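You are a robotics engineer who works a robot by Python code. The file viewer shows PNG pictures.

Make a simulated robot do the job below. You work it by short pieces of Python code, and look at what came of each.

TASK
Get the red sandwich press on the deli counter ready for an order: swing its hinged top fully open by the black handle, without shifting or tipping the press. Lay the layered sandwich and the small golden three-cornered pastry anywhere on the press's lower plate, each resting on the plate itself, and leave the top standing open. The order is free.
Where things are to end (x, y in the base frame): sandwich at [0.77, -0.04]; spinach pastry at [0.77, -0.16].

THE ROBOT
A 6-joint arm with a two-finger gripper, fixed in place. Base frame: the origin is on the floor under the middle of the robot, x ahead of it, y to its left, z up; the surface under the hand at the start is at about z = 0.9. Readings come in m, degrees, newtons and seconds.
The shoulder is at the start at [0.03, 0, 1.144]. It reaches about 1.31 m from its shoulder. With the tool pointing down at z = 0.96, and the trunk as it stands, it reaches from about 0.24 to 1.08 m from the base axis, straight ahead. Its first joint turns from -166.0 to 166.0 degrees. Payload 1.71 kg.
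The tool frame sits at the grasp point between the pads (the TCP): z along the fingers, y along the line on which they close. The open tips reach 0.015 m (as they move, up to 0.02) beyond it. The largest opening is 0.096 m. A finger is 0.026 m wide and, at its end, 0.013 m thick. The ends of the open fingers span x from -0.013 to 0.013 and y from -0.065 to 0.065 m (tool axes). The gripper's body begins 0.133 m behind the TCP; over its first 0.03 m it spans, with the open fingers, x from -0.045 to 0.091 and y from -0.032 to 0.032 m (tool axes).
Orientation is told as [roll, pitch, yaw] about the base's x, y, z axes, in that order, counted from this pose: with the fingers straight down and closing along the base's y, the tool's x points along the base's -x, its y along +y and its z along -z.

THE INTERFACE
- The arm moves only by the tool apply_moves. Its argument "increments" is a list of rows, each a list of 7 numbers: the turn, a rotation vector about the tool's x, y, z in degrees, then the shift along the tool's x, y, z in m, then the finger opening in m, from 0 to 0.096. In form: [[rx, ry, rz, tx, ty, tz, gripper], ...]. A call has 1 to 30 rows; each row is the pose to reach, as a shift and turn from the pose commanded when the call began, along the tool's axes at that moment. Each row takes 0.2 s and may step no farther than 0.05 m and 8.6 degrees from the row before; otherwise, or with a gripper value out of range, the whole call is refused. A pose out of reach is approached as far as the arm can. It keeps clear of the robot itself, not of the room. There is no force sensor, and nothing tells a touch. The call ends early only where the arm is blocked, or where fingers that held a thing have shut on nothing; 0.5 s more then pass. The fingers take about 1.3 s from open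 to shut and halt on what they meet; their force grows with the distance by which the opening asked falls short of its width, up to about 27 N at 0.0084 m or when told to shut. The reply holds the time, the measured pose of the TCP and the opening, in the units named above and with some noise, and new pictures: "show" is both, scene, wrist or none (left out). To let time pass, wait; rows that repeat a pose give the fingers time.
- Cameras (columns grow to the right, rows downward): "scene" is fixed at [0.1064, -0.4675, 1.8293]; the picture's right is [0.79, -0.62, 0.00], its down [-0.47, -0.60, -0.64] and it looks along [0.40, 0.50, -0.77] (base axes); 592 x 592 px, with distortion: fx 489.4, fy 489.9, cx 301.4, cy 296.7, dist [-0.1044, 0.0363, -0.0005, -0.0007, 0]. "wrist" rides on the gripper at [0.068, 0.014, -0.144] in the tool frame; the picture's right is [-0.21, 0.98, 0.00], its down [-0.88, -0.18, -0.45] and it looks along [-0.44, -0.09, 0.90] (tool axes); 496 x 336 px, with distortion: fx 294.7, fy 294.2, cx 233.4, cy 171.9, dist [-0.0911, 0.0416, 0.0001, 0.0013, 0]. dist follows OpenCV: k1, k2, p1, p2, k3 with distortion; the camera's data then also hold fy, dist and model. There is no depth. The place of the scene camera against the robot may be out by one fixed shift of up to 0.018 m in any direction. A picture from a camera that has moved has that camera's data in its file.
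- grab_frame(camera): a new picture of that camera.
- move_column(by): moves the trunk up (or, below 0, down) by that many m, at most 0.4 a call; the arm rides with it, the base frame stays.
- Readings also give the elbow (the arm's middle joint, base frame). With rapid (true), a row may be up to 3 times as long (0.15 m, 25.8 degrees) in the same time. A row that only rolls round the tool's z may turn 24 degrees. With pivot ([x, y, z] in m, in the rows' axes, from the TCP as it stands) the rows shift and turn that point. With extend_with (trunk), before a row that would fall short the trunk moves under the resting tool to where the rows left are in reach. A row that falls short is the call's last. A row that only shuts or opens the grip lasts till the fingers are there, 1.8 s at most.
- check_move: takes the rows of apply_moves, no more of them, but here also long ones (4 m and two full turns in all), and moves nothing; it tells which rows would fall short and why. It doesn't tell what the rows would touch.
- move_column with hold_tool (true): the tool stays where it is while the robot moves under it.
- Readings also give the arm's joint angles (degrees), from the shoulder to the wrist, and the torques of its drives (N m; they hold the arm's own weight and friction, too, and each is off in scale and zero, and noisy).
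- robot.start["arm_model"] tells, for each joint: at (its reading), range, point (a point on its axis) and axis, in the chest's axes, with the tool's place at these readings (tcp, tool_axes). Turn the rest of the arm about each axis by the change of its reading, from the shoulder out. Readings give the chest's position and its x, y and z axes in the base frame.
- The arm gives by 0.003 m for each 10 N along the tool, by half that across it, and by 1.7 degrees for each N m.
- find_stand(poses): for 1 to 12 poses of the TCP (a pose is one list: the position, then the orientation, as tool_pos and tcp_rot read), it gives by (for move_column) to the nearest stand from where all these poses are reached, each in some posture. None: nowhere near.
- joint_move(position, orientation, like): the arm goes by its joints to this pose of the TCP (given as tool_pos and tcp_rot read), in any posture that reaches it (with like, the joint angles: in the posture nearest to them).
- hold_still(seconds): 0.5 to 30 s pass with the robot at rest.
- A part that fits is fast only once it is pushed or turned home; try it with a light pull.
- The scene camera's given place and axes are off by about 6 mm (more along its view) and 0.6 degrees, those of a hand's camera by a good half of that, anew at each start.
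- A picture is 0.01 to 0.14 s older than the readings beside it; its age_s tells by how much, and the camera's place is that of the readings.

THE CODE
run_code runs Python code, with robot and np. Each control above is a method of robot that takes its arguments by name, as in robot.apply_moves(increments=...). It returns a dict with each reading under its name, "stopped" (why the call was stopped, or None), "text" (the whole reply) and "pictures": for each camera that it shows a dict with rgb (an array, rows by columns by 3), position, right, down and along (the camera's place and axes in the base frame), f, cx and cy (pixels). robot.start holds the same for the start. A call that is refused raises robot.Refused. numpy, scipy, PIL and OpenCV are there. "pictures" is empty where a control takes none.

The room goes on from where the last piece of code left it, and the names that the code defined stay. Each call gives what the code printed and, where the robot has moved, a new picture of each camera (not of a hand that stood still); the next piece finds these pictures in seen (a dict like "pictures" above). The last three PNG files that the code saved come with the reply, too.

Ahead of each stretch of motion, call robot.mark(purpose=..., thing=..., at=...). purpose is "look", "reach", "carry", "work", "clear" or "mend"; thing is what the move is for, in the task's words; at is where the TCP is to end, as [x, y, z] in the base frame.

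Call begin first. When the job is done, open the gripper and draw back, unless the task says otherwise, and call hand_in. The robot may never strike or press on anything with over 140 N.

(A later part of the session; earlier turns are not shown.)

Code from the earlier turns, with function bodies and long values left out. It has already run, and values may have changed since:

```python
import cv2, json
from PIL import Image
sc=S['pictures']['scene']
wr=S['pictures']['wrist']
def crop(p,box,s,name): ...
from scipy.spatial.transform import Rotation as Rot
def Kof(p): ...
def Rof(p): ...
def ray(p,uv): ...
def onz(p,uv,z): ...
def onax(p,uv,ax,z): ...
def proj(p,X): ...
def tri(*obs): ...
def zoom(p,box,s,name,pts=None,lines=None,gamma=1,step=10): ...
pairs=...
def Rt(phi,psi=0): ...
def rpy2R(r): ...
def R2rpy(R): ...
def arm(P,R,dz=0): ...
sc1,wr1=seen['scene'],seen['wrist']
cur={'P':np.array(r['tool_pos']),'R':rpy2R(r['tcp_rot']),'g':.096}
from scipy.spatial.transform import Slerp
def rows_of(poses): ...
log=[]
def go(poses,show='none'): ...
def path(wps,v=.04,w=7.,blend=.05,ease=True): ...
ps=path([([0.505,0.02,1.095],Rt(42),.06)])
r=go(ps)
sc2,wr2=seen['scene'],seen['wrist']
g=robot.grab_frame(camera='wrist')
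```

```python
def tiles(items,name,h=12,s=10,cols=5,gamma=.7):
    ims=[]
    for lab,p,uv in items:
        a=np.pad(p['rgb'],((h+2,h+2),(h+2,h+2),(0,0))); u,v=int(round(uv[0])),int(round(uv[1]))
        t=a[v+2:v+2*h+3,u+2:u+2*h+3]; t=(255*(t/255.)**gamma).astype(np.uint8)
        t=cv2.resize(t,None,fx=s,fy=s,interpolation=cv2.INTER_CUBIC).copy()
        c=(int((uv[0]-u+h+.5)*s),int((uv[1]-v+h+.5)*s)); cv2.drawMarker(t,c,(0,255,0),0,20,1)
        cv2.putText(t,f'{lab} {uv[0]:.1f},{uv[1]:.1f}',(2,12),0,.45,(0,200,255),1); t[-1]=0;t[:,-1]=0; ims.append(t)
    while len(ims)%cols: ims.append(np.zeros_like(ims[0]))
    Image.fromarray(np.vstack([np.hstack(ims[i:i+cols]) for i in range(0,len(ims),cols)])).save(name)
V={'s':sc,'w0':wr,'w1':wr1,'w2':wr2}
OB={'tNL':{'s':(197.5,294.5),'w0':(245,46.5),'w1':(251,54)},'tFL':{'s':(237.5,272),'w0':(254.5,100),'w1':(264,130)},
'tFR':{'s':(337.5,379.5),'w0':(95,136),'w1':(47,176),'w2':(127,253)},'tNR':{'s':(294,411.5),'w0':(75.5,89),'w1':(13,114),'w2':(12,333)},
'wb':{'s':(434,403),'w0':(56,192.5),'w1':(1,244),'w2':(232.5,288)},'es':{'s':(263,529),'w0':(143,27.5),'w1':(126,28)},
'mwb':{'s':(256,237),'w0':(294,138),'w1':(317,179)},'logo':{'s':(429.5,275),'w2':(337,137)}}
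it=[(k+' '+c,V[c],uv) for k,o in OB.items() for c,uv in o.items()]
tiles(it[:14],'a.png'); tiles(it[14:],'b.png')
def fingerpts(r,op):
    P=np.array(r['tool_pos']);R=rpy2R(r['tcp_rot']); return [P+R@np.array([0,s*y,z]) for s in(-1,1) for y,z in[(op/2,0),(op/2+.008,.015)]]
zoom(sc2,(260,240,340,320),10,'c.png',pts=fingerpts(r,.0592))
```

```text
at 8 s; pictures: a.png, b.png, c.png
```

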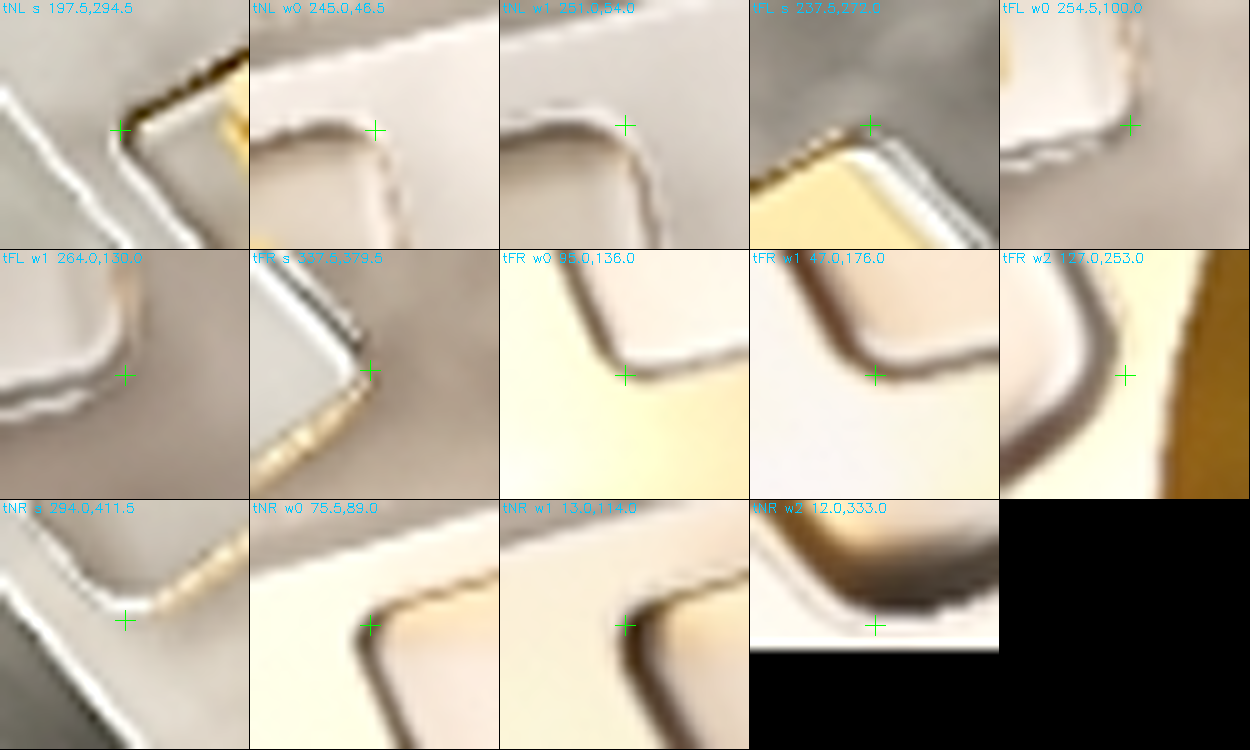

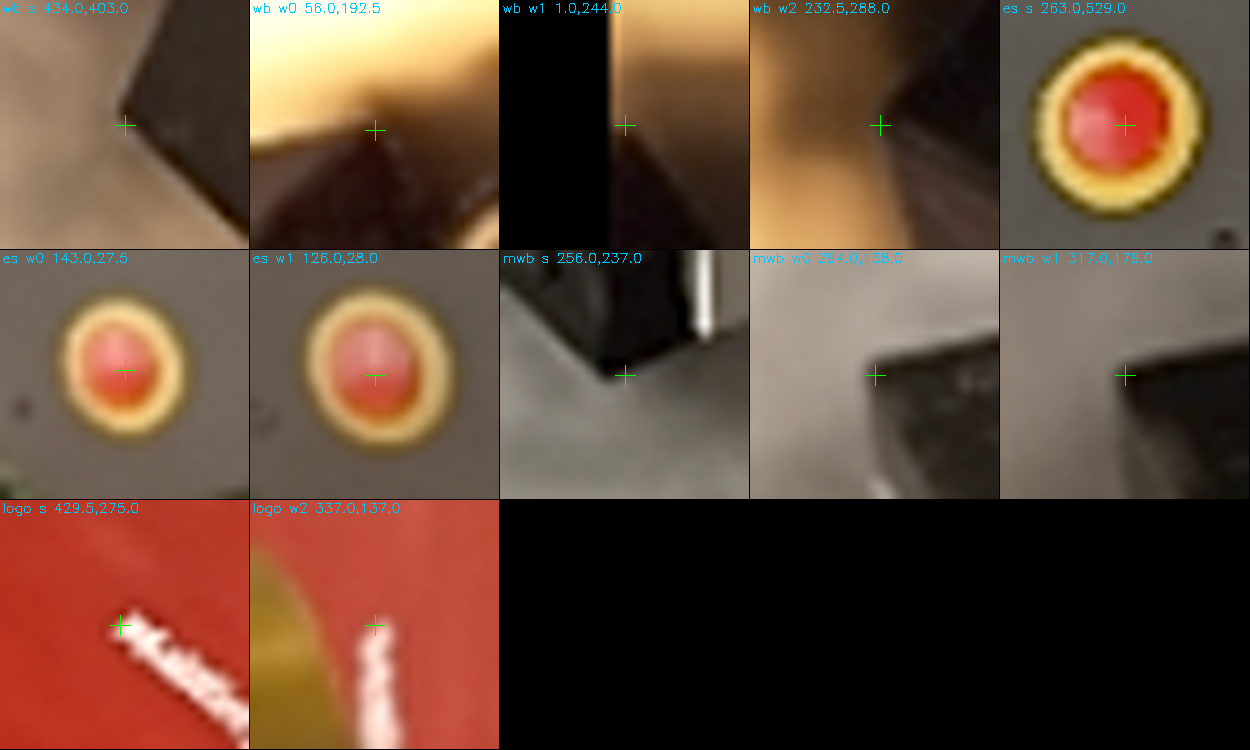

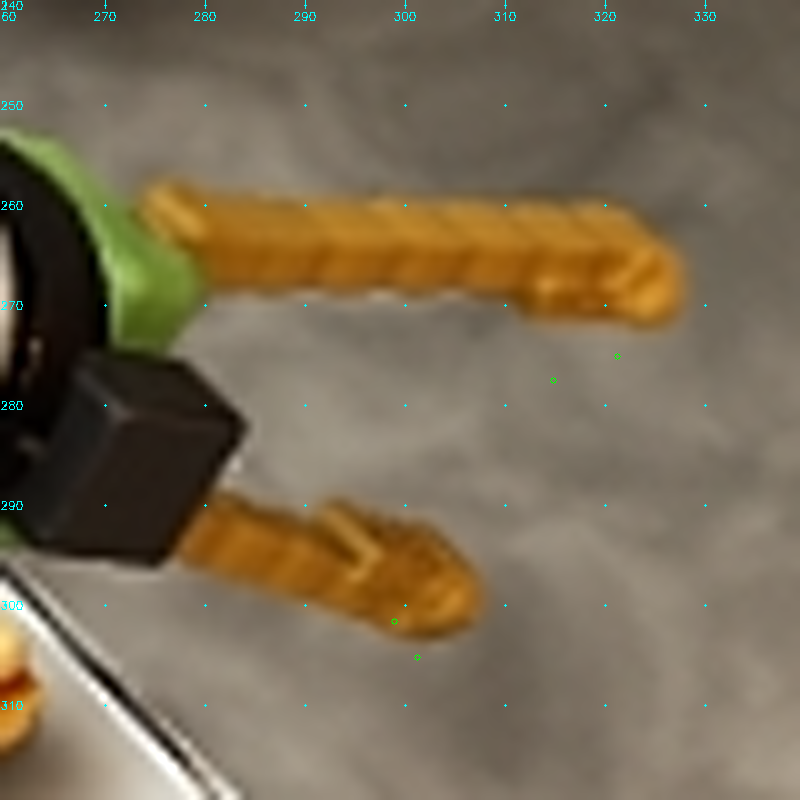

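```python
from scipy.optimize import least_squares
OB={'tNL':{'s':(197.8,295),'w0':(244.5,47),'w1':(250.3,55)},'tFL':{'s':(237.3,272.7),'w0':(254,99.6),'w1':(262.8,128.3)},
'tFR':{'s':(337,379.5),'w0':(95.3,135.4),'w1':(46.3,175),'w2':(124.2,254)},'tNR':{'s':(294,410.3),'w0':(75.2,88.6),'w1':(14.5,113.3),'w2':(13,331)},
'wb':{'s':(433.5,401.5),'w0':(55.7,191.8),'w1':(0.5,244),'w2':(232.5,287.3)},'es':{'s':(262.2,528.7),'w0':(142.7,27.1),'w1':(126.3,27.2)},
'mwb':{'s':(254.2,237.5),'w0':(293.3,136.7),'w1':(316.4,178)},'logo':{'s':(429.5,274.8),'w2':(337.2,136.8)},
'rootL':{'s':(365,285),'w2':(261.5,106)},'rootR':{'s':(434.5,346.5),'w0':(72,220),'w1':(19,287),'w2':(286,250)}}
def adj(p,d):
    R=Rof(p); q=dict(p); q['position']=np.array(p['position'])+R@d[:3]; R=R@Rot.from_rotvec(d[3:6]).as_matrix()
    q['right'],q['down'],q['along']=R.T; return q
KN=[(fingerpts(r,.0592)[1],(304.5,299)),(fingerpts(r,.0592)[3],(324.5,266))]
def BA():
    keys=list(OB); X0=np.array([tri(*[(V[c],uv) for c,uv in OB[k].items()])[0] for k in keys]); ws=[c for c in V if c!='s']
    def cams(x): 
        C={'s':adj(V['s'],x[:6])}
        for i,c in enumerate(ws): C[c]=adj(V[c],x[6:12]+x[12+6*i:18+6*i])
        return C
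    n0=12+6*len(ws)
    def f(x):
        C=cams(x); X=x[n0:].reshape(-1,3); e=[]
        for k,P in zip(keys,X):
            for c,uv in OB[k].items(): e+=list((proj(C[c],P)[0]-uv)/.7)
        for P,uv in KN: e+=list((proj(C['s'],P)[0]-uv)/1.5)
        e+=list(x[:3]/.011)+list(x[3:6]/.008)+list(x[6:9]/.003)+list(x[9:12]/.005)+list(x[12:n0]/np.tile([.0005]*3+[.0015]*3,len(ws)))
        return np.array(e)
    s=least_squares(f,np.r_[np.zeros(n0),X0.ravel()],loss='soft_l1',x_scale=.01)
    print('rms',np.sqrt(np.mean(s.fun**2)),s.x[:6],s.x[6:12])
    for k,P in zip(keys,s.x[n0:].reshape(-1,3)): print(k,P)
    return cams(s.x),s.x[:6],s.x[6:12]
C,ds,dw=BA()
def linedist(p,uv,A,D):
    o,d=ray(p,uv); n=np.cross(d,D); return (o-A)@n/np.linalg.norm(n)
E=[('w2',(223.5,160)),('w2',(241.5,160)),('w2',(243.5,240)),('w2',(261,240)),('w1',(50,251)),('w1',(50,263.5)),('w1',(90,244.7)),('w1',(90,256.5)),('w0',(100,190)),('w0',(100,198.5)),('s',(370,323.5)),('s',(378,319.5)),('s',(400,352.5)),('s',(405,344))]
s=least_squares(lambda x:[abs(linedist(C[c],uv,np.array([x[0],-.1,x[1]]),np.array([x[2],1,0])))-x[3] for c,uv in E],[.607,.99,0,.009]); print('bar',s.x,s.fun)
print('hinge end',tri((C['s'],(451,246)),(C['w0'],(172.5,283))))
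for k in ['sand NL','sand FL','sand FR','sand NR','lid FL hl','lid FR hl','lid BL','tab']: print(k,tri((C['s'],pairs[k][0]),(C['w0'],pairs[k][1])))
```

```text
rms 0.4961052317351321 [ 0.0006  0.0051 -0.0022 -0.0074 -0.0083 -0.0016] [-0.0031 -0.0017  0.0024  0.0015 -0.0019  0.0056]
tNL [0.3653 0.2862 0.9113]
tFL [0.4784 0.2848 0.9151]
tFR [ 0.4793 -0.1027  0.9148]
tNR [ 0.3647 -0.1027  0.9132]
wb [ 0.5995 -0.2685  0.9217]
es [ 0.2347 -0.0925  0.2473]
mwb [0.5824 0.3594 0.9205]
logo [ 0.766  -0.0736  1.027 ]
rootL [0.6496 0.0075 0.9997]
rootR [ 0.6514 -0.2013  0.9972]
bar [ 0.6018  0.9884 -0.0044  0.0098] [ 0.0002 -0.0012  0.0006  0.0007  0.0005  0.001  -0.0003  0.0002  0.0007
 -0.0007 -0.0017 -0.0001 -0.      0.0001]
hinge end (array([ 0.9048, -0.0261,  0.9944]), [0.0007, 0.0007])
sand NL (array([0.3832, 0.2616, 0.9394]), [0.0008, 0.0008])
sand FL (array([0.4588, 0.2597, 0.9431]), [0.0001, 0.0001])
sand FR (array([0.4606, 0.145 , 0.942 ]), [0.0002, 0.0002])
sand NR (array([0.3842, 0.1439, 0.9442]), [0.0, 0.0])
lid FL hl (array([0.6637, 0.0355, 1.0171]), [0.0013, 0.0013])
lid FR hl (array([ 0.6687, -0.2345,  1.0173]), [0.0018, 0.0018])
lid BL (array([0.8693, 0.0429, 1.016 ]), [0.0004, 0.0004])
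tab (array([ 0.6465, -0.2082,  0.9306]), [0.0006, 0.0006])
at 8 s; pictures: none, as the robot has not moved
```

```python
cur['P']=np.array(r['tool_pos'])
B=np.array([.602,-.097,.989]); R=Rt(42)
ps=path([(B-.055*R[:,2],R,.044),(B,R,.044)],v=.03,blend=.04)
print(len(ps),robot.check_move(increments=rows_of(ps))['text'])
r=go(ps)
```

```text
9 every row is in reach
t: 9.8
tool_pos: [0.6029, -0.0976, 0.986]
tcp_rot: [48.0, 0.1, -89.9]
opening: 0.0439
joint angles: [14.7, -11.4, 0.0, 124.6, 16.4, 43.2, 68.1]
joint torques: [-0.2, -10.96, -0.75, -16.37, 0.29, -0.76, 0.0]
elbow: [-0.0663, 0.0254, 1.4228]
joints allow a turn about the tool's z of: [100.0, -240.0]
trunk travel left (down, up): [-0.101, 0.289]
chest position: [0.0145, -0.0009, 0.9344]
chest axes: [[0.9999, 0.0, -0.0156], [0.0, 1.0, 0.0], [0.0156, 0.0, 0.9999]]
cmd [ 0.602 -0.097  0.989] [ 48.   0. -90.] err [ 0.0009 -0.0006 -0.003 ]
at 10 s; pictures: scene, wrist
```

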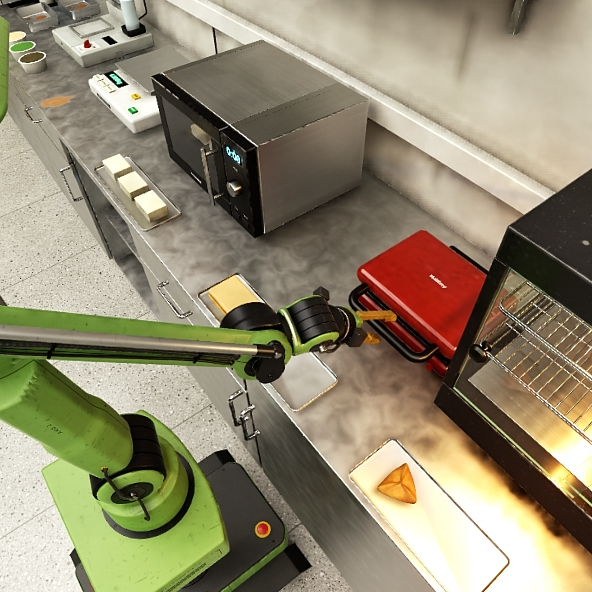

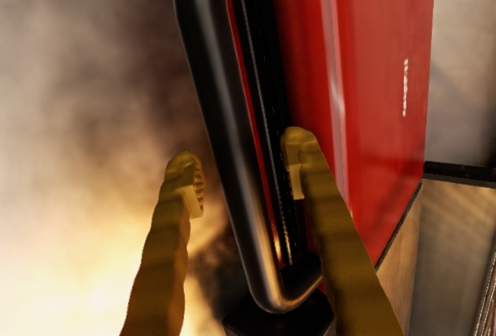

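```python
cur['P']=np.array([.6039,-.0973,.9866])
sc3,wr3=seen['scene'],seen['wrist']
W3=adj(wr3,dw)
zoom(W3,(150,0,440,336),3.5,'a.png',gamma=.55,step=20,pts=fingerpts(r,.044)+[r['tool_pos']],lines=[[B+[0,t,0] for t in np.linspace(-.1,.08,10)]])
zoom(adj(sc3,ds),(340,270,450,380),9,'b.png',gamma=.6,pts=fingerpts(r,.044))
for v in (40,100,170,240):
    print(v,[(u,tuple(int(c) for c in wr3['rgb'][v,u])) for u in range(int(175+v*.22),int(185+v*.25),1)][::2],[(u,int(wr3['rgb'][v,u,0])-int(wr3['rgb'][v,u,1])) for u in range(int(222+v*.19),int(234+v*.19))])
```

```text
40 [(183, (32, 25, 19)), (185, (9, 6, 4)), (187, (7, 4, 3)), (189, (6, 6, 3)), (191, (8, 7, 4)), (193, (8, 7, 4))] [(229, 11), (230, 13), (231, 18), (232, 30), (233, 48), (234, 68), (235, 80), (236, 84), (237, 82), (238, 71), (239, 48), (240, 22)]
100 [(197, (70, 50, 37)), (199, (30, 22, 15)), (201, (8, 5, 2)), (203, (7, 5, 3)), (205, (8, 6, 4)), (207, (7, 5, 3)), (209, (8, 7, 3))] [(241, 10), (242, 10), (243, 14), (244, 24), (245, 45), (246, 70), (247, 88), (248, 95), (249, 93), (250, 79), (251, 54), (252, 24)]
170 [(212, (72, 36, 14)), (214, (72, 36, 14)), (216, (65, 34, 13)), (218, (30, 10, 0)), (220, (9, 1, 0)), (222, (7, 2, 2)), (224, (6, 3, 1)), (226, (6, 4, 1))] [(254, 7), (255, 6), (256, 5), (257, 7), (258, 15), (259, 33), (260, 56), (261, 74), (262, 80), (263, 76), (264, 60), (265, 37)]
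240 [(227, (45, 19, 6)), (229, (46, 19, 7)), (231, (46, 21, 7)), (233, (43, 19, 6)), (235, (53, 32, 20)), (237, (65, 50, 40)), (239, (24, 15, 9)), (241, (18, 10, 6)), (243, (15, 9, 5))] [(267, 62), (268, 53), (269, 39), (270, 25), (271, 19), (272, 25), (273, 45), (274, 66), (275, 78), (276, 78), (277, 69), (278, 51)]
at 10 s; pictures: a.png, b.png
```

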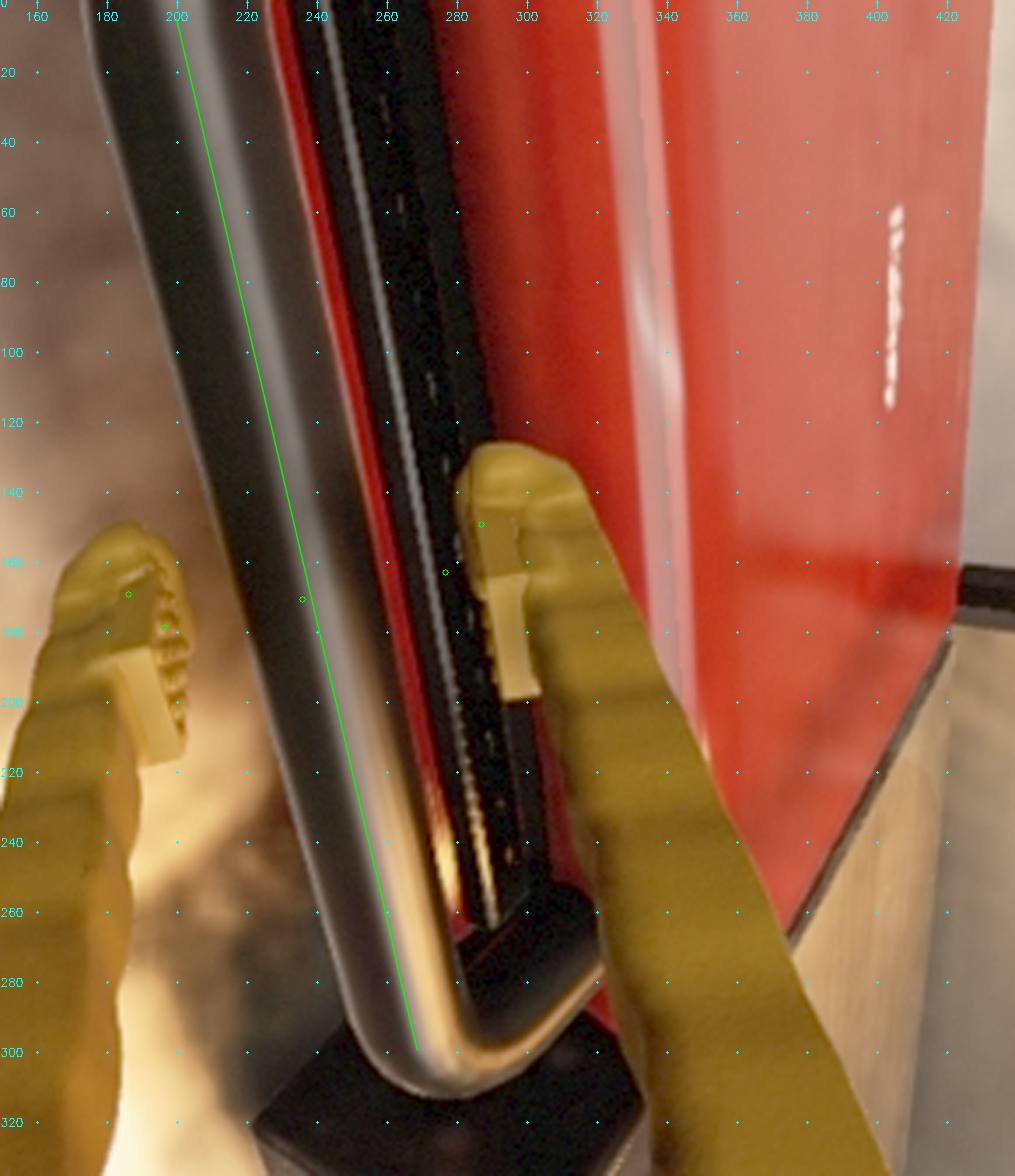

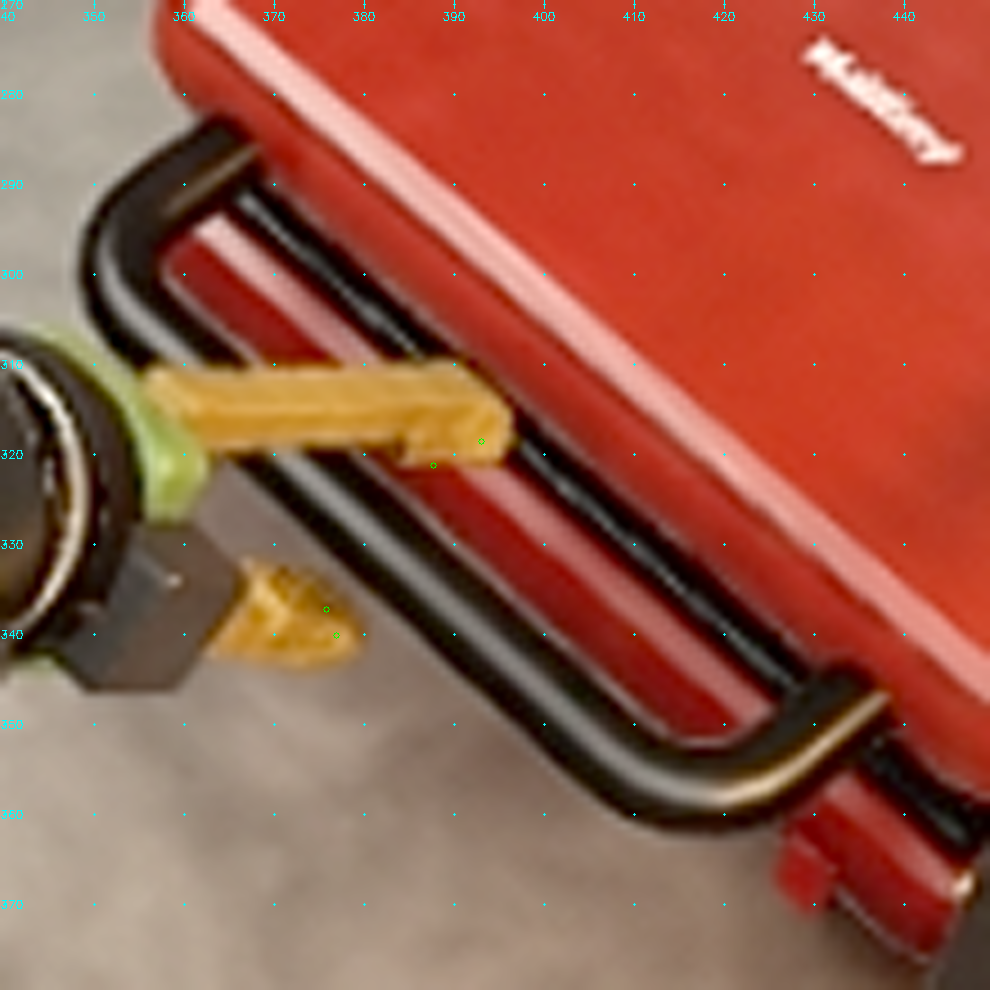

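```python
V['w3']=wr3
OB['logo']['w3']=(405.5,58.5); OB['logo2']={'s':(445.7,287.2),'w3':(403.5,116)}; OB['wb']['w3']=(222,321)
KN+=[(fingerpts(r,.044)[1],(376,339.5)),(fingerpts(r,.044)[3],(393,316.5))]
KW=[('w3',fingerpts(r,.0455)[0],(199.5,181)),('w3',fingerpts(r,.0455)[2],(284.5,163))]
def BA():
    keys=list(OB); X0=np.array([tri(*[(V[c],uv) for c,uv in OB[k].items()])[0] for k in keys]); ws=[c for c in V if c!='s']
    def cams(x): 
        C={'s':adj(V['s'],x[:6])}
        for i,c in enumerate(ws): C[c]=adj(V[c],x[6:12]+x[12+6*i:18+6*i])
        return C
    n0=12+6*len(ws)
    def f(x):
        C=cams(x); X=x[n0:].reshape(-1,3); e=[]
        for k,P in zip(keys,X):
            for c,uv in OB[k].items(): e+=list((proj(C[c],P)[0]-uv)/.7)
        for P,uv in KN: e+=list((proj(C['s'],P)[0]-uv)/1.5)
        for c,P,uv in KW: e+=list((proj(C[c],P)[0]-uv)/[1.5,4])
        e+=list(x[:3]/.011)+list(x[3:6]/.008)+list(x[6:9]/.003)+list(x[9:12]/.005)+list(x[12:n0]/np.tile([.0005]*3+[.0015]*3,len(ws)))
        return np.array(e)
    s=least_squares(f,np.r_[np.zeros(n0),X0.ravel()],loss='soft_l1',x_scale=.01,max_nfev=25)
    print('rms',np.sqrt(np.mean(s.fun**2)),s.x[:6],s.x[6:12])
    for k,P in zip(keys,s.x[n0:].reshape(-1,3)): print(k,P)
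    return cams(s.x),s.x[:6],s.x[6:12]
C,ds,dw=BA()
E+=[('w3',(182.5,40)),('w3',(233,40)),('w3',(198.3,100)),('w3',(245,100)),('w3',(217.5,170)),('w3',(259.5,170)),('w3',(235,240))]
s=least_squares(lambda x:[(abs(linedist(C[c],uv,np.array([x[0],-.1,x[1]]),np.array([x[2],1,0])))-x[3])*(3 if c=='w3' else 1) for c,uv in E],[.602,.99,0,.009]); print('bar',s.x,s.fun)
print('hinge end',tri((C['s'],(451,246)),(C['w0'],(172.5,283))))
for k in ['sand NL','sand FL','sand FR','sand NR','lid FL hl','lid FR hl','lid BL','tab']: print(k,tri((C['s'],pairs[k][0]),(C['w0'],pairs[k][1])))
print('base FL',tri((C['w0'],(171,196)),(C['w1'],(151,253)),(C['w2'],(226,77)),(C['s'],(362,294.5))))
print('plate FL',tri((C['w0'],(169.5,199.5)),(C['w2'],(238,78)),(C['s'],(366,291))))
print('base BL',tri((C['w0'],(195,257)),(C['w1'],(186,322)),(C['w2'],(308,41))))
for z in(.95,.96,.97):print('plate BL',onz(C['w1'],(179,328),z))
```

```text
rms 0.502167574376125 [-0.001   0.0057 -0.0028 -0.009  -0.0058 -0.0006] [-0.0061 -0.0022  0.0045  0.0015  0.001   0.0062]
tNL [0.3655 0.285  0.9089]
tFL [0.4789 0.2836 0.9123]
tFR [ 0.4797 -0.1038  0.9112]
tNR [ 0.3649 -0.1035  0.9095]
wb [ 0.6004 -0.2702  0.9177]
es [ 0.2348 -0.0936  0.2377]
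mwb [0.5834 0.3586 0.9171]
logo [ 0.7677 -0.0756  1.0234]
rootL [0.6509 0.0066 0.9957]
rootR [ 0.6522 -0.2029  0.9937]
logo2 [ 0.7676 -0.1228  1.0231]
bar [0.6021 0.985  0.0004 0.0107] [-0.0005 -0.0022 -0.0005  0.0002 -0.0005  0.0003 -0.0012 -0.0006 -0.0004
 -0.0012 -0.0028 -0.0006 -0.0014 -0.0001  0.0005  0.0003  0.0005  0.0001
 -0.0004  0.001   0.0018]
hinge end (array([ 0.9066, -0.0278,  0.9906]), [0.0004, 0.0004])
sand NL (array([0.3835, 0.2604, 0.937 ]), [0.0008, 0.0008])
sand FL (array([0.4592, 0.2585, 0.9404]), [0.0001, 0.0001])
sand FR (array([0.4609, 0.1438, 0.9394]), [0.0002, 0.0002])
sand NR (array([0.3844, 0.1427, 0.9418]), [0.0001, 0.0001])
lid FL hl (array([0.6643, 0.0341, 1.0143]), [0.0012, 0.0012])
lid FR hl (array([ 0.6696, -0.2362,  1.0137]), [0.0016, 0.0016])
lid BL (array([0.8708, 0.0414, 1.0126]), [0.0002, 0.0002])
tab (array([ 0.6475, -0.2098,  0.9266]), [0.0007, 0.0007])
base FL (array([0.6735, 0.032 , 0.9264]), [0.0009, 0.0018, 0.0045, 0.0031])
plate FL (array([0.6802, 0.0286, 0.9368]), [0.0036, 0.0055, 0.0029])
base BL (array([0.8718, 0.0434, 0.9376]), [0.0031, 0.0003, 0.0032])
plate BL [0.8723 0.0287 0.95  ]
plate BL [0.8592 0.0345 0.96  ]
plate BL [0.846  0.0402 0.97  ]
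at 10 s; pictures: none, as the robot has not moved
```

```python
robot.mark(purpose='work',thing='hinged top of the sandwich press, by its black handle',at=[0.96,-0.097,1.26])
H=np.array([.892,.977]); B0=np.array([.6032,.9865])
def barpos(th,H=None,B=None):
    H=globals()['H'] if H is None else H; B=B0 if B is None else B
    t=np.radians(th); d=B-H; c,s=np.cos(t),np.sin(t)
    return np.array([H[0]+c*d[0]+s*d[1],-.0973,H[1]-s*d[0]+c*d[1]])
phi=lambda th: 42+16*min(th,110)/100
r=go([(cur['P'],cur['R'],.018)])
ps=[(barpos(t),Rt(phi(t)),.018) for t in [1.2,3.5,7,11,15,19,23,26.5,29,30]]
r=go(ps)
```

```text
t: 10.8
tool_pos: [0.6021, -0.0969, 0.9868]
tcp_rot: [47.9, 0.0, -89.9]
opening: 0.0189
joint angles: [14.7, -11.5, 0.0, 124.6, 16.3, 43.3, 68.2]
joint torques: [-1.32, -7.33, -0.79, -18.47, 0.47, -2.01, 0.03]
elbow: [-0.0682, 0.0237, 1.424]
joints allow a turn about the tool's z of: [100.0, -240.0]
trunk travel left (down, up): [-0.101, 0.289]
chest position: [0.0144, -0.0009, 0.9344]
chest axes: [[0.9999, 0.0, -0.0155], [0.0, 1.0, 0.0], [0.0155, 0.0, 0.9999]]
cmd [ 0.6039 -0.0973  0.9866] [ 48.   0. -90.] err [-0.0018  0.0004  0.0002]
t: 13.2
tool_pos: [0.6447, -0.0963, 1.1307]
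tcp_rot: [43.1, 0.0, -90.0]
opening: 0.0189
joint angles: [12.8, -13.7, 0.0, 102.2, 12.1, 47.3, 72.4]
joint torques: [-1.63, -8.83, 0.1, -20.06, 0.5, -1.93, 0.0]
elbow: [-0.0884, 0.0257, 1.4157]
joints allow a turn about the tool's z of: [100.0, -240.0]
trunk travel left (down, up): [-0.101, 0.289]
chest position: [0.0142, -0.0009, 0.9344]
chest axes: [[0.9999, 0.0, -0.0153], [0.0, 1.0, 0.0], [0.0153, 0.0, 0.9999]]
cmd [ 0.6466 -0.0973  1.1296] [ 43.2   0.  -90. ] err [-0.0019  0.001   0.0011]
at 13 s; pictures: scene, wrist
```

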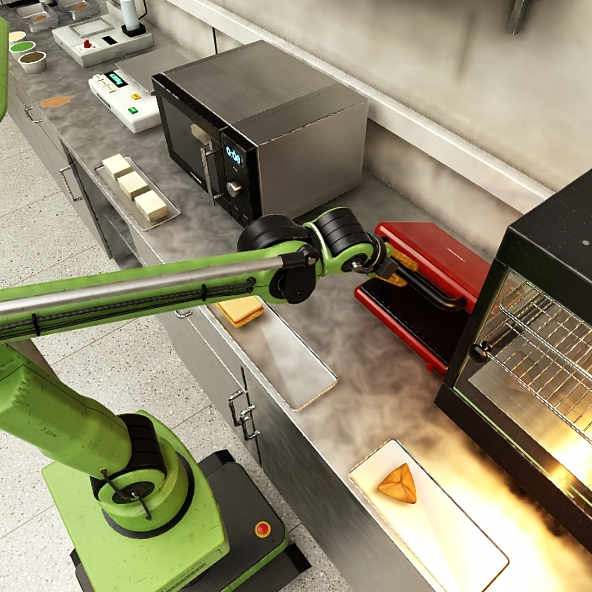

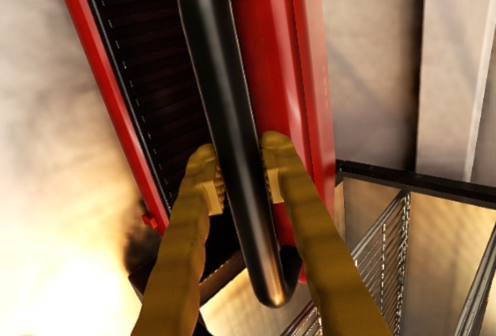

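```python
sc4,wr4=seen['scene'],seen['wrist']; r4=r
S4=adj(sc4,ds); W4=adj(wr4,dw)
def rotH(P,th,H):
    q=barpos(th,H,np.array([P[0],P[2]])); q[1]=P[1]; return q
LP=[[0.7677,-0.0756,1.0234],[0.7676,-0.1228,1.0231],[0.6509,0.0066,0.9957],[0.6522,-0.2029,0.9937],[0.8708,0.0414,1.0126]]
zoom(S4,(345,205,505,385),6,'a.png',gamma=.6,pts=[rotH(p,30,H) for p in LP]+[[0.6475,-0.2098,0.9266]])
zoom(W4,(60,0,360,336),3.5,'b.png',gamma=.5,step=20,pts=fingerpts(r,.021)+[[0.6475,-0.2098,0.9266]],lines=[[np.array(r['tool_pos'])+[0,t,0]+s*.0107*cur['R'][:,1] for t in np.linspace(-.1,.08,10)] for s in(-1,1)])
```

```text
at 13 s; pictures: a.png, b.png
```

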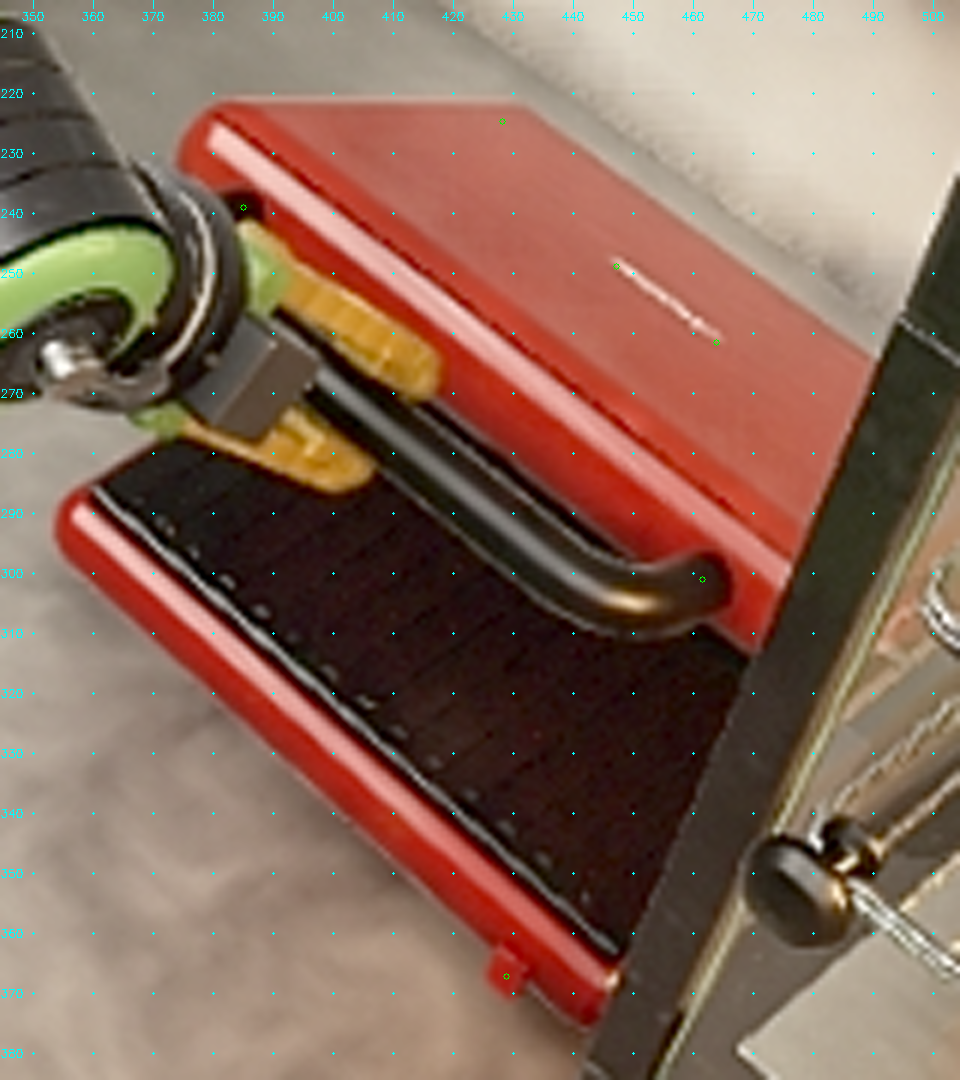

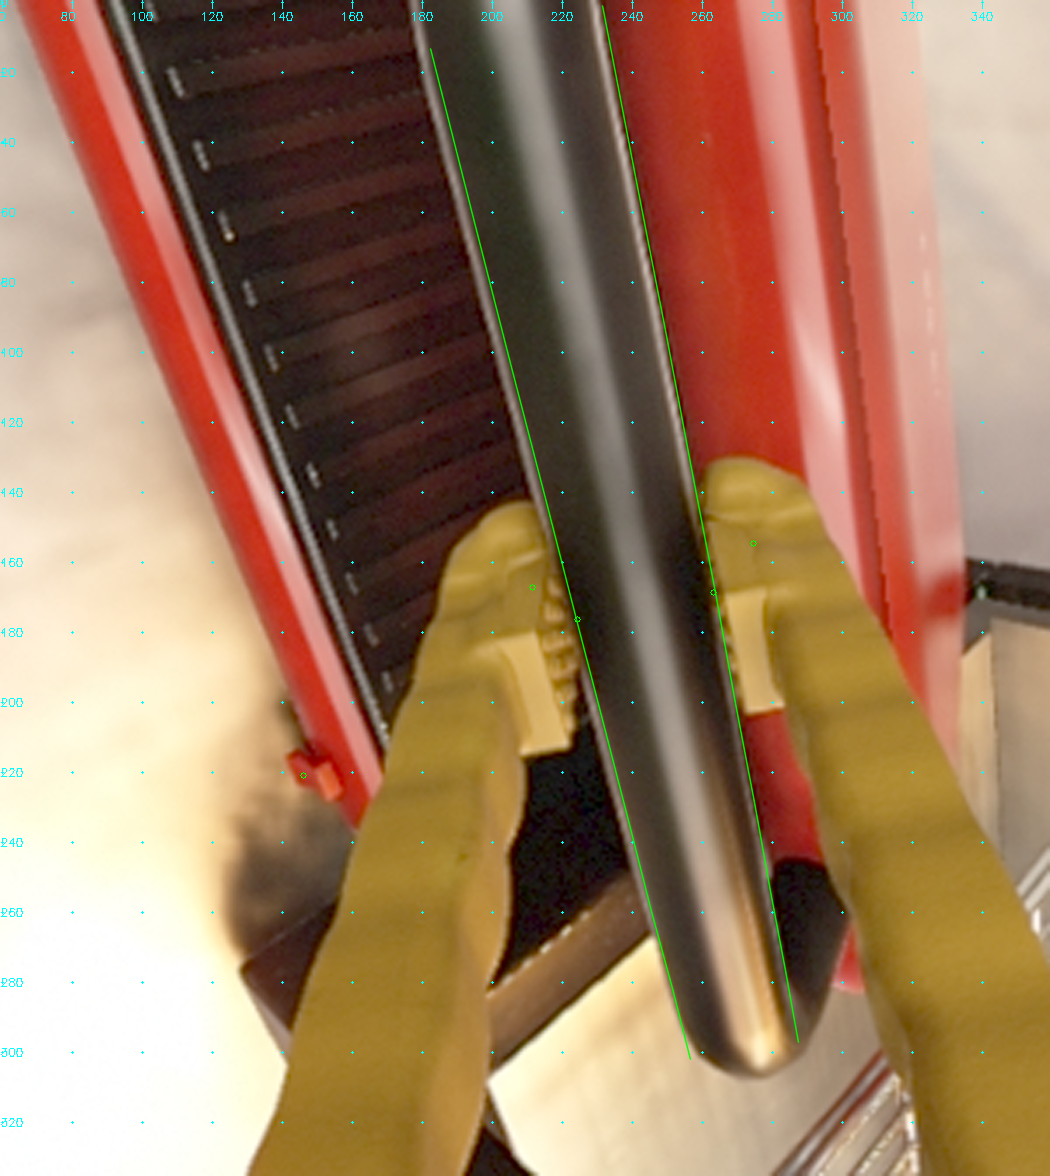

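```python
ps=[(barpos(t),Rt(phi(t)),.018) for t in [31.5,35,40,45,50,55,60,65,70,74.5,78,80.7,82]]
print(robot.check_move(increments=rows_of(ps))['text'])
r=go(ps); r5=r
sc5=robot.grab_frame(camera='scene')['pictures']['scene']; wr5=robot.grab_frame(camera='wrist')['pictures']['wrist']
S5=adj(sc5,ds); W5=adj(wr5,dw)
zoom(S5,(345,130,565,385),4.5,'a.png',gamma=.6,pts=[rotH(p,82,H) for p in LP]+[[0.6475,-0.2098,0.9266]])
zoom(W5,(0,0,400,336),3,'b.png',gamma=.5,step=20,pts=fingerpts(r,.021),lines=[[np.array(r['tool_pos'])+[0,t,0]+s*.0107*cur['R'][:,1] for t in np.linspace(-.1,.08,10)] for s in(-1,1)])
```

```text
would fall short: row 4, 5, 6, 7, 8, 9, 10, 11, 12, 13 (row 4: the arm would meet the robot's body; short by 0.012 m and 0.0 degrees; another posture of the arm reaches the last pose; with extend_with the robot looks for a place from which the rows are in reach)
t: 14.2
tool_pos: [0.684, -0.0957, 1.1792]
tcp_rot: [41.0, 0.2, -89.9]
opening: 0.0189
joint angles: [11.7, -9.3, 0.0, 96.2, 10.5, 49.3, 74.4]
joint torques: [-1.47, -12.71, -0.4, -19.51, 0.59, -1.62, 0.05]
elbow: [-0.0465, 0.017, 1.4254]
out of reach, approached as far as the arm can: row 4 (row 4: the arm would meet the robot's body; short by 0.015 m and 0.0 degrees)
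joints allow a turn about the tool's z of: [90.0, -240.0]
trunk travel left (down, up): [-0.101, 0.289]
chest position: [0.0143, -0.001, 0.9345]
chest axes: [[0.9999, 0.0, -0.0155], [0.0, 1.0, 0.0001], [0.0155, -0.0001, 0.9999]]
cmd [ 0.8612 -0.0973  1.2643] [ 34.88   0.   -90.  ] err [-0.1772  0.0016 -0.0851]
at 14 s; pictures: scene, wrist, a.png, b.png
```

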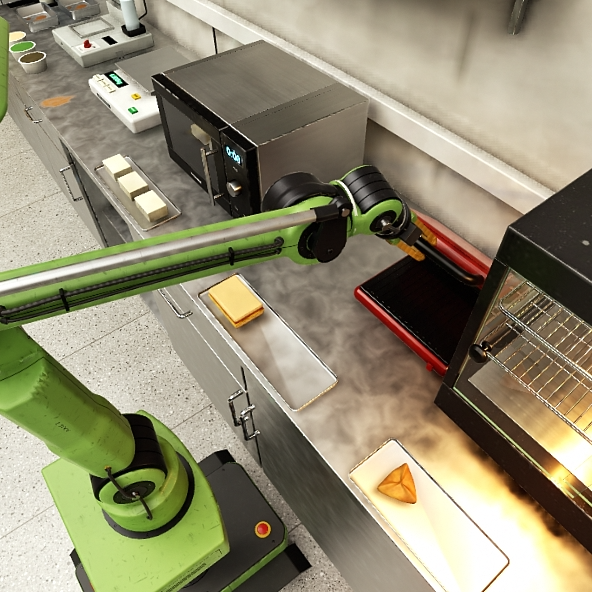

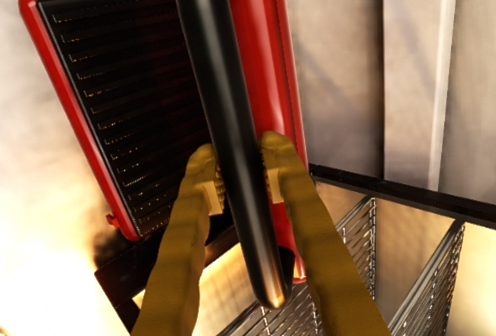

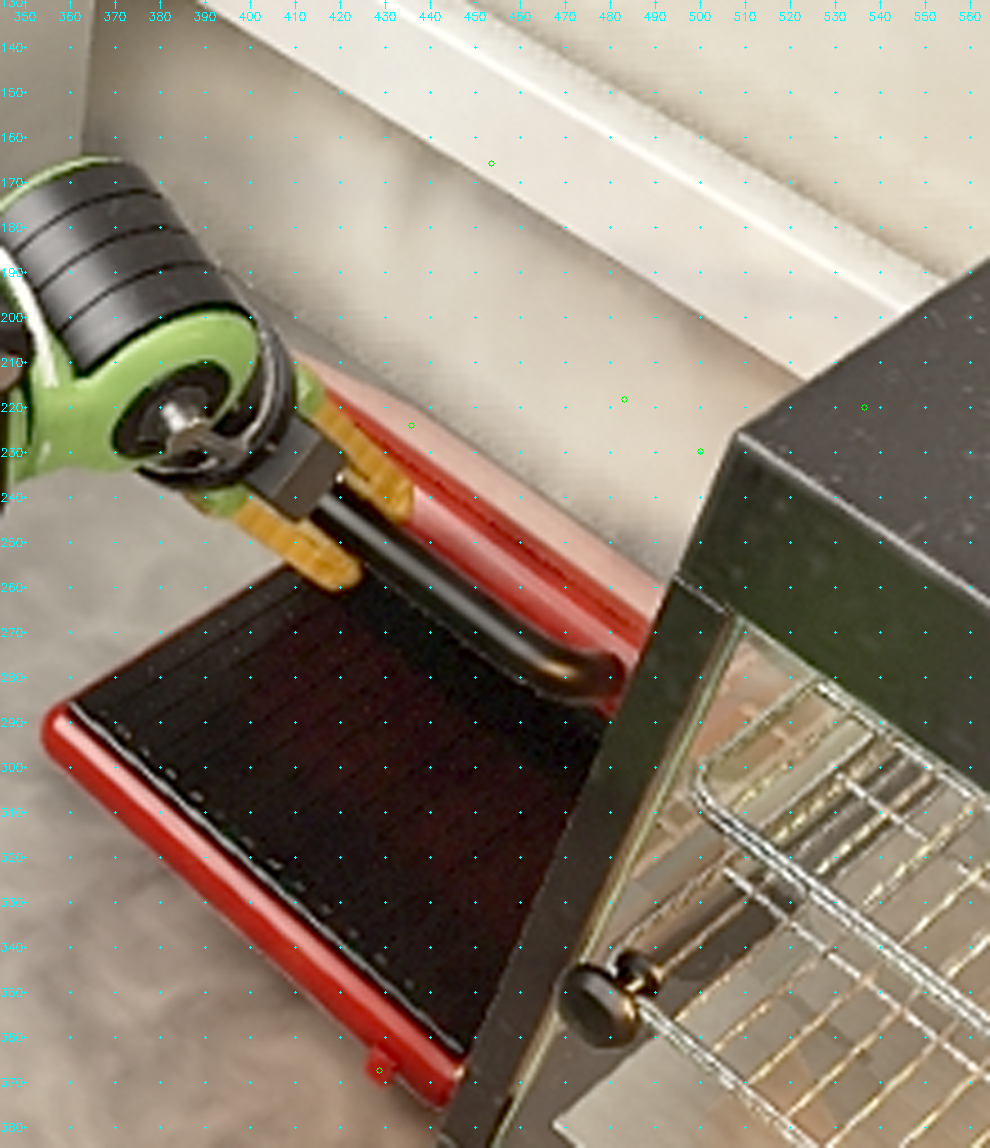

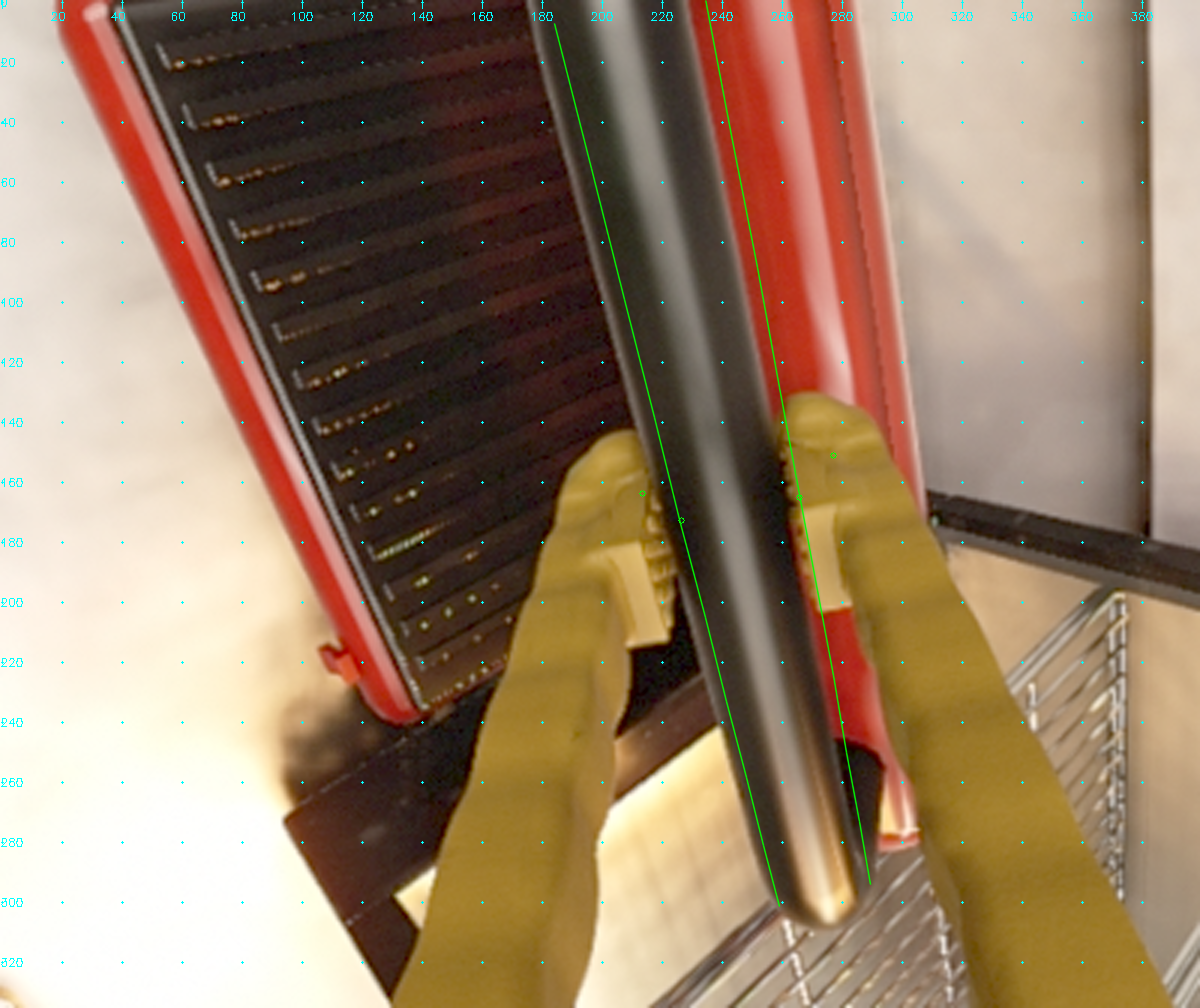

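```python
cur.update(P=np.array(r['tool_pos']),R=rpy2R(r['tcp_rot']))
def go(poses,show='none'):
    rows=rows_of(poses); c=robot.check_move(increments=rows)['text']
    if 'every row is in reach' not in c: raise RuntimeError(c)
    r=robot.apply_moves(increments=rows,show=show)
    if r['stopped'] or 'out of reach' in r['text']: cur.update(P=np.array(r['tool_pos']),R=rpy2R(r['tcp_rot']),g=poses[-1][2]); print(r['text']); log.append(r); raise RuntimeError('stopped')
    cur.update(P=np.array(poses[-1][0],float),R=poses[-1][1],g=poses[-1][2])
    print('\n'.join(l for l in r['text'].split('\n') if not l.startswith(('chest','trunk','elbow')))); print('cmd',cur['P'],R2rpy(cur['R']),'err',np.array(r['tool_pos'])-cur['P']); log.append(r); return r
def arm(P,R,sz):
    W=np.array(P)-.252*R[:,2]; d=W-np.array([.0275,-.001,sz]); D=np.linalg.norm(d); yaw=np.arctan2(d[1],d[0]); el=np.arcsin(d[2]/D); L1,L2=.496,.579
    e=el-np.arccos((L2**2+D*D-L1**2)/(2*L2*D)); b=np.arccos((L1**2+D*D-L2**2)/(2*L1*D))
    f=np.array([np.cos(e)*np.cos(yaw),np.cos(e)*np.sin(yaw),np.sin(e)]); n=np.array([-np.sin(yaw),np.cos(yaw),0]); dn=np.cross(n,f); z=R[:,2]
    return np.round(np.degrees([-yaw,np.pi/2-el-b,np.pi/2-e,np.arctan2(z@n,z@dn),np.arccos(z@f)]),0)
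print('now',arm(cur['P'],cur['R'],.935))
for up in(.15,.19,.23):
    print(up,[arm(barpos(t),Rt(phi(t)),.935+up).tolist() for t in(42,70,100,112)],arm(barpos(108)-.04*Rt(59)[:,2],Rt(59),.935+up))
print(robot.find_stand(poses=[[*map(float,barpos(t)),*map(float,R2rpy(Rt(phi(t))))] for t in(45,60,75,90,100,110)])['text'])
```

```text
now [11. -9. 96. 11. 45.]
0.15 [[11.0, -5.0, 112.0, 15.0, 29.0], [9.0, 8.0, 102.0, 8.0, 42.0], [7.0, 26.0, 96.0, 5.0, 53.0], [6.0, 35.0, 93.0, 4.0, 56.0]] [ 7. 29. 92.  4. 57.]
0.19 [[11.0, -2.0, 116.0, 18.0, 24.0], [9.0, 9.0, 106.0, 9.0, 38.0], [7.0, 27.0, 99.0, 5.0, 49.0], [6.0, 35.0, 97.0, 4.0, 53.0]] [ 7. 29. 96.  4. 53.]
0.23 [[11.0, 0.0, 121.0, 22.0, 20.0], [9.0, 10.0, 110.0, 9.0, 34.0], [7.0, 28.0, 103.0, 5.0, 45.0], [6.0, 36.0, 101.0, 4.0, 49.0]] [  7.  30. 100.   5.  50.]
by: 0.2
at 14 s; pictures: scene, wrist
```

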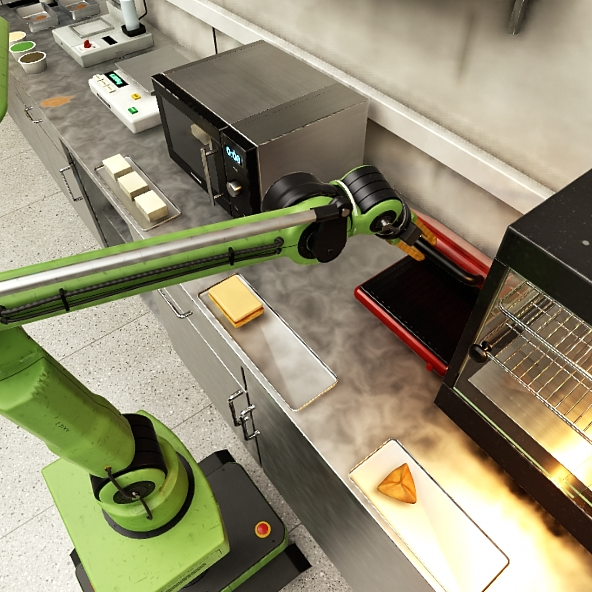

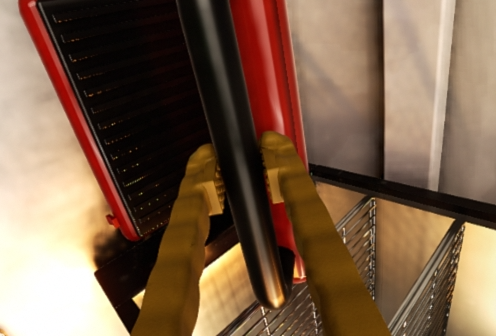

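```python
robot.mark(purpose='mend',thing='trunk height for the rest of the swing of the top',at=[0.684,-0.096,1.179])
r=robot.move_column(by=0.23,hold_tool=True); print(r['text'])
cur.update(P=np.array(r['tool_pos']),R=rpy2R(r['tcp_rot']))
ps=[(barpos(t),Rt(phi(t)),.018) for t in list(range(45,116,5))]
print(robot.check_move(increments=rows_of(ps))['text'])
```

```text
t: 14.7
tool_pos: [0.684, -0.0956, 1.179]
tcp_rot: [41.1, 0.3, -90.0]
opening: 0.0189
joint angles: [11.7, -9.4, 0.0, 96.3, 10.6, 49.2, 74.3]
joint torques: [-2.04, -12.28, 0.02, -19.71, 0.59, -1.6, 0.05]
elbow: [-0.0454, 0.0175, 1.4259]
out of reach, approached as far as the arm can: row 1
trunk travel left (down, up): [-0.101, 0.289]
chest position: [0.0143, -0.0009, 0.9344]
chest axes: [[0.9999, 0.0, -0.0154], [0.0, 1.0, 0.0], [0.0154, 0.0, 0.9999]]
would fall short: row 1, 2, 3, 4, 5, 6, 7, 8, 9, 10, 11, 12, 13, 14, 15 (row 1: the arm would meet the robot's body; short by 0.014 m and 0.0 degrees; another posture of the arm reaches the last pose; with extend_with the robot looks for a place from which the rows are in reach)
at 15 s; pictures: scene, wrist
```

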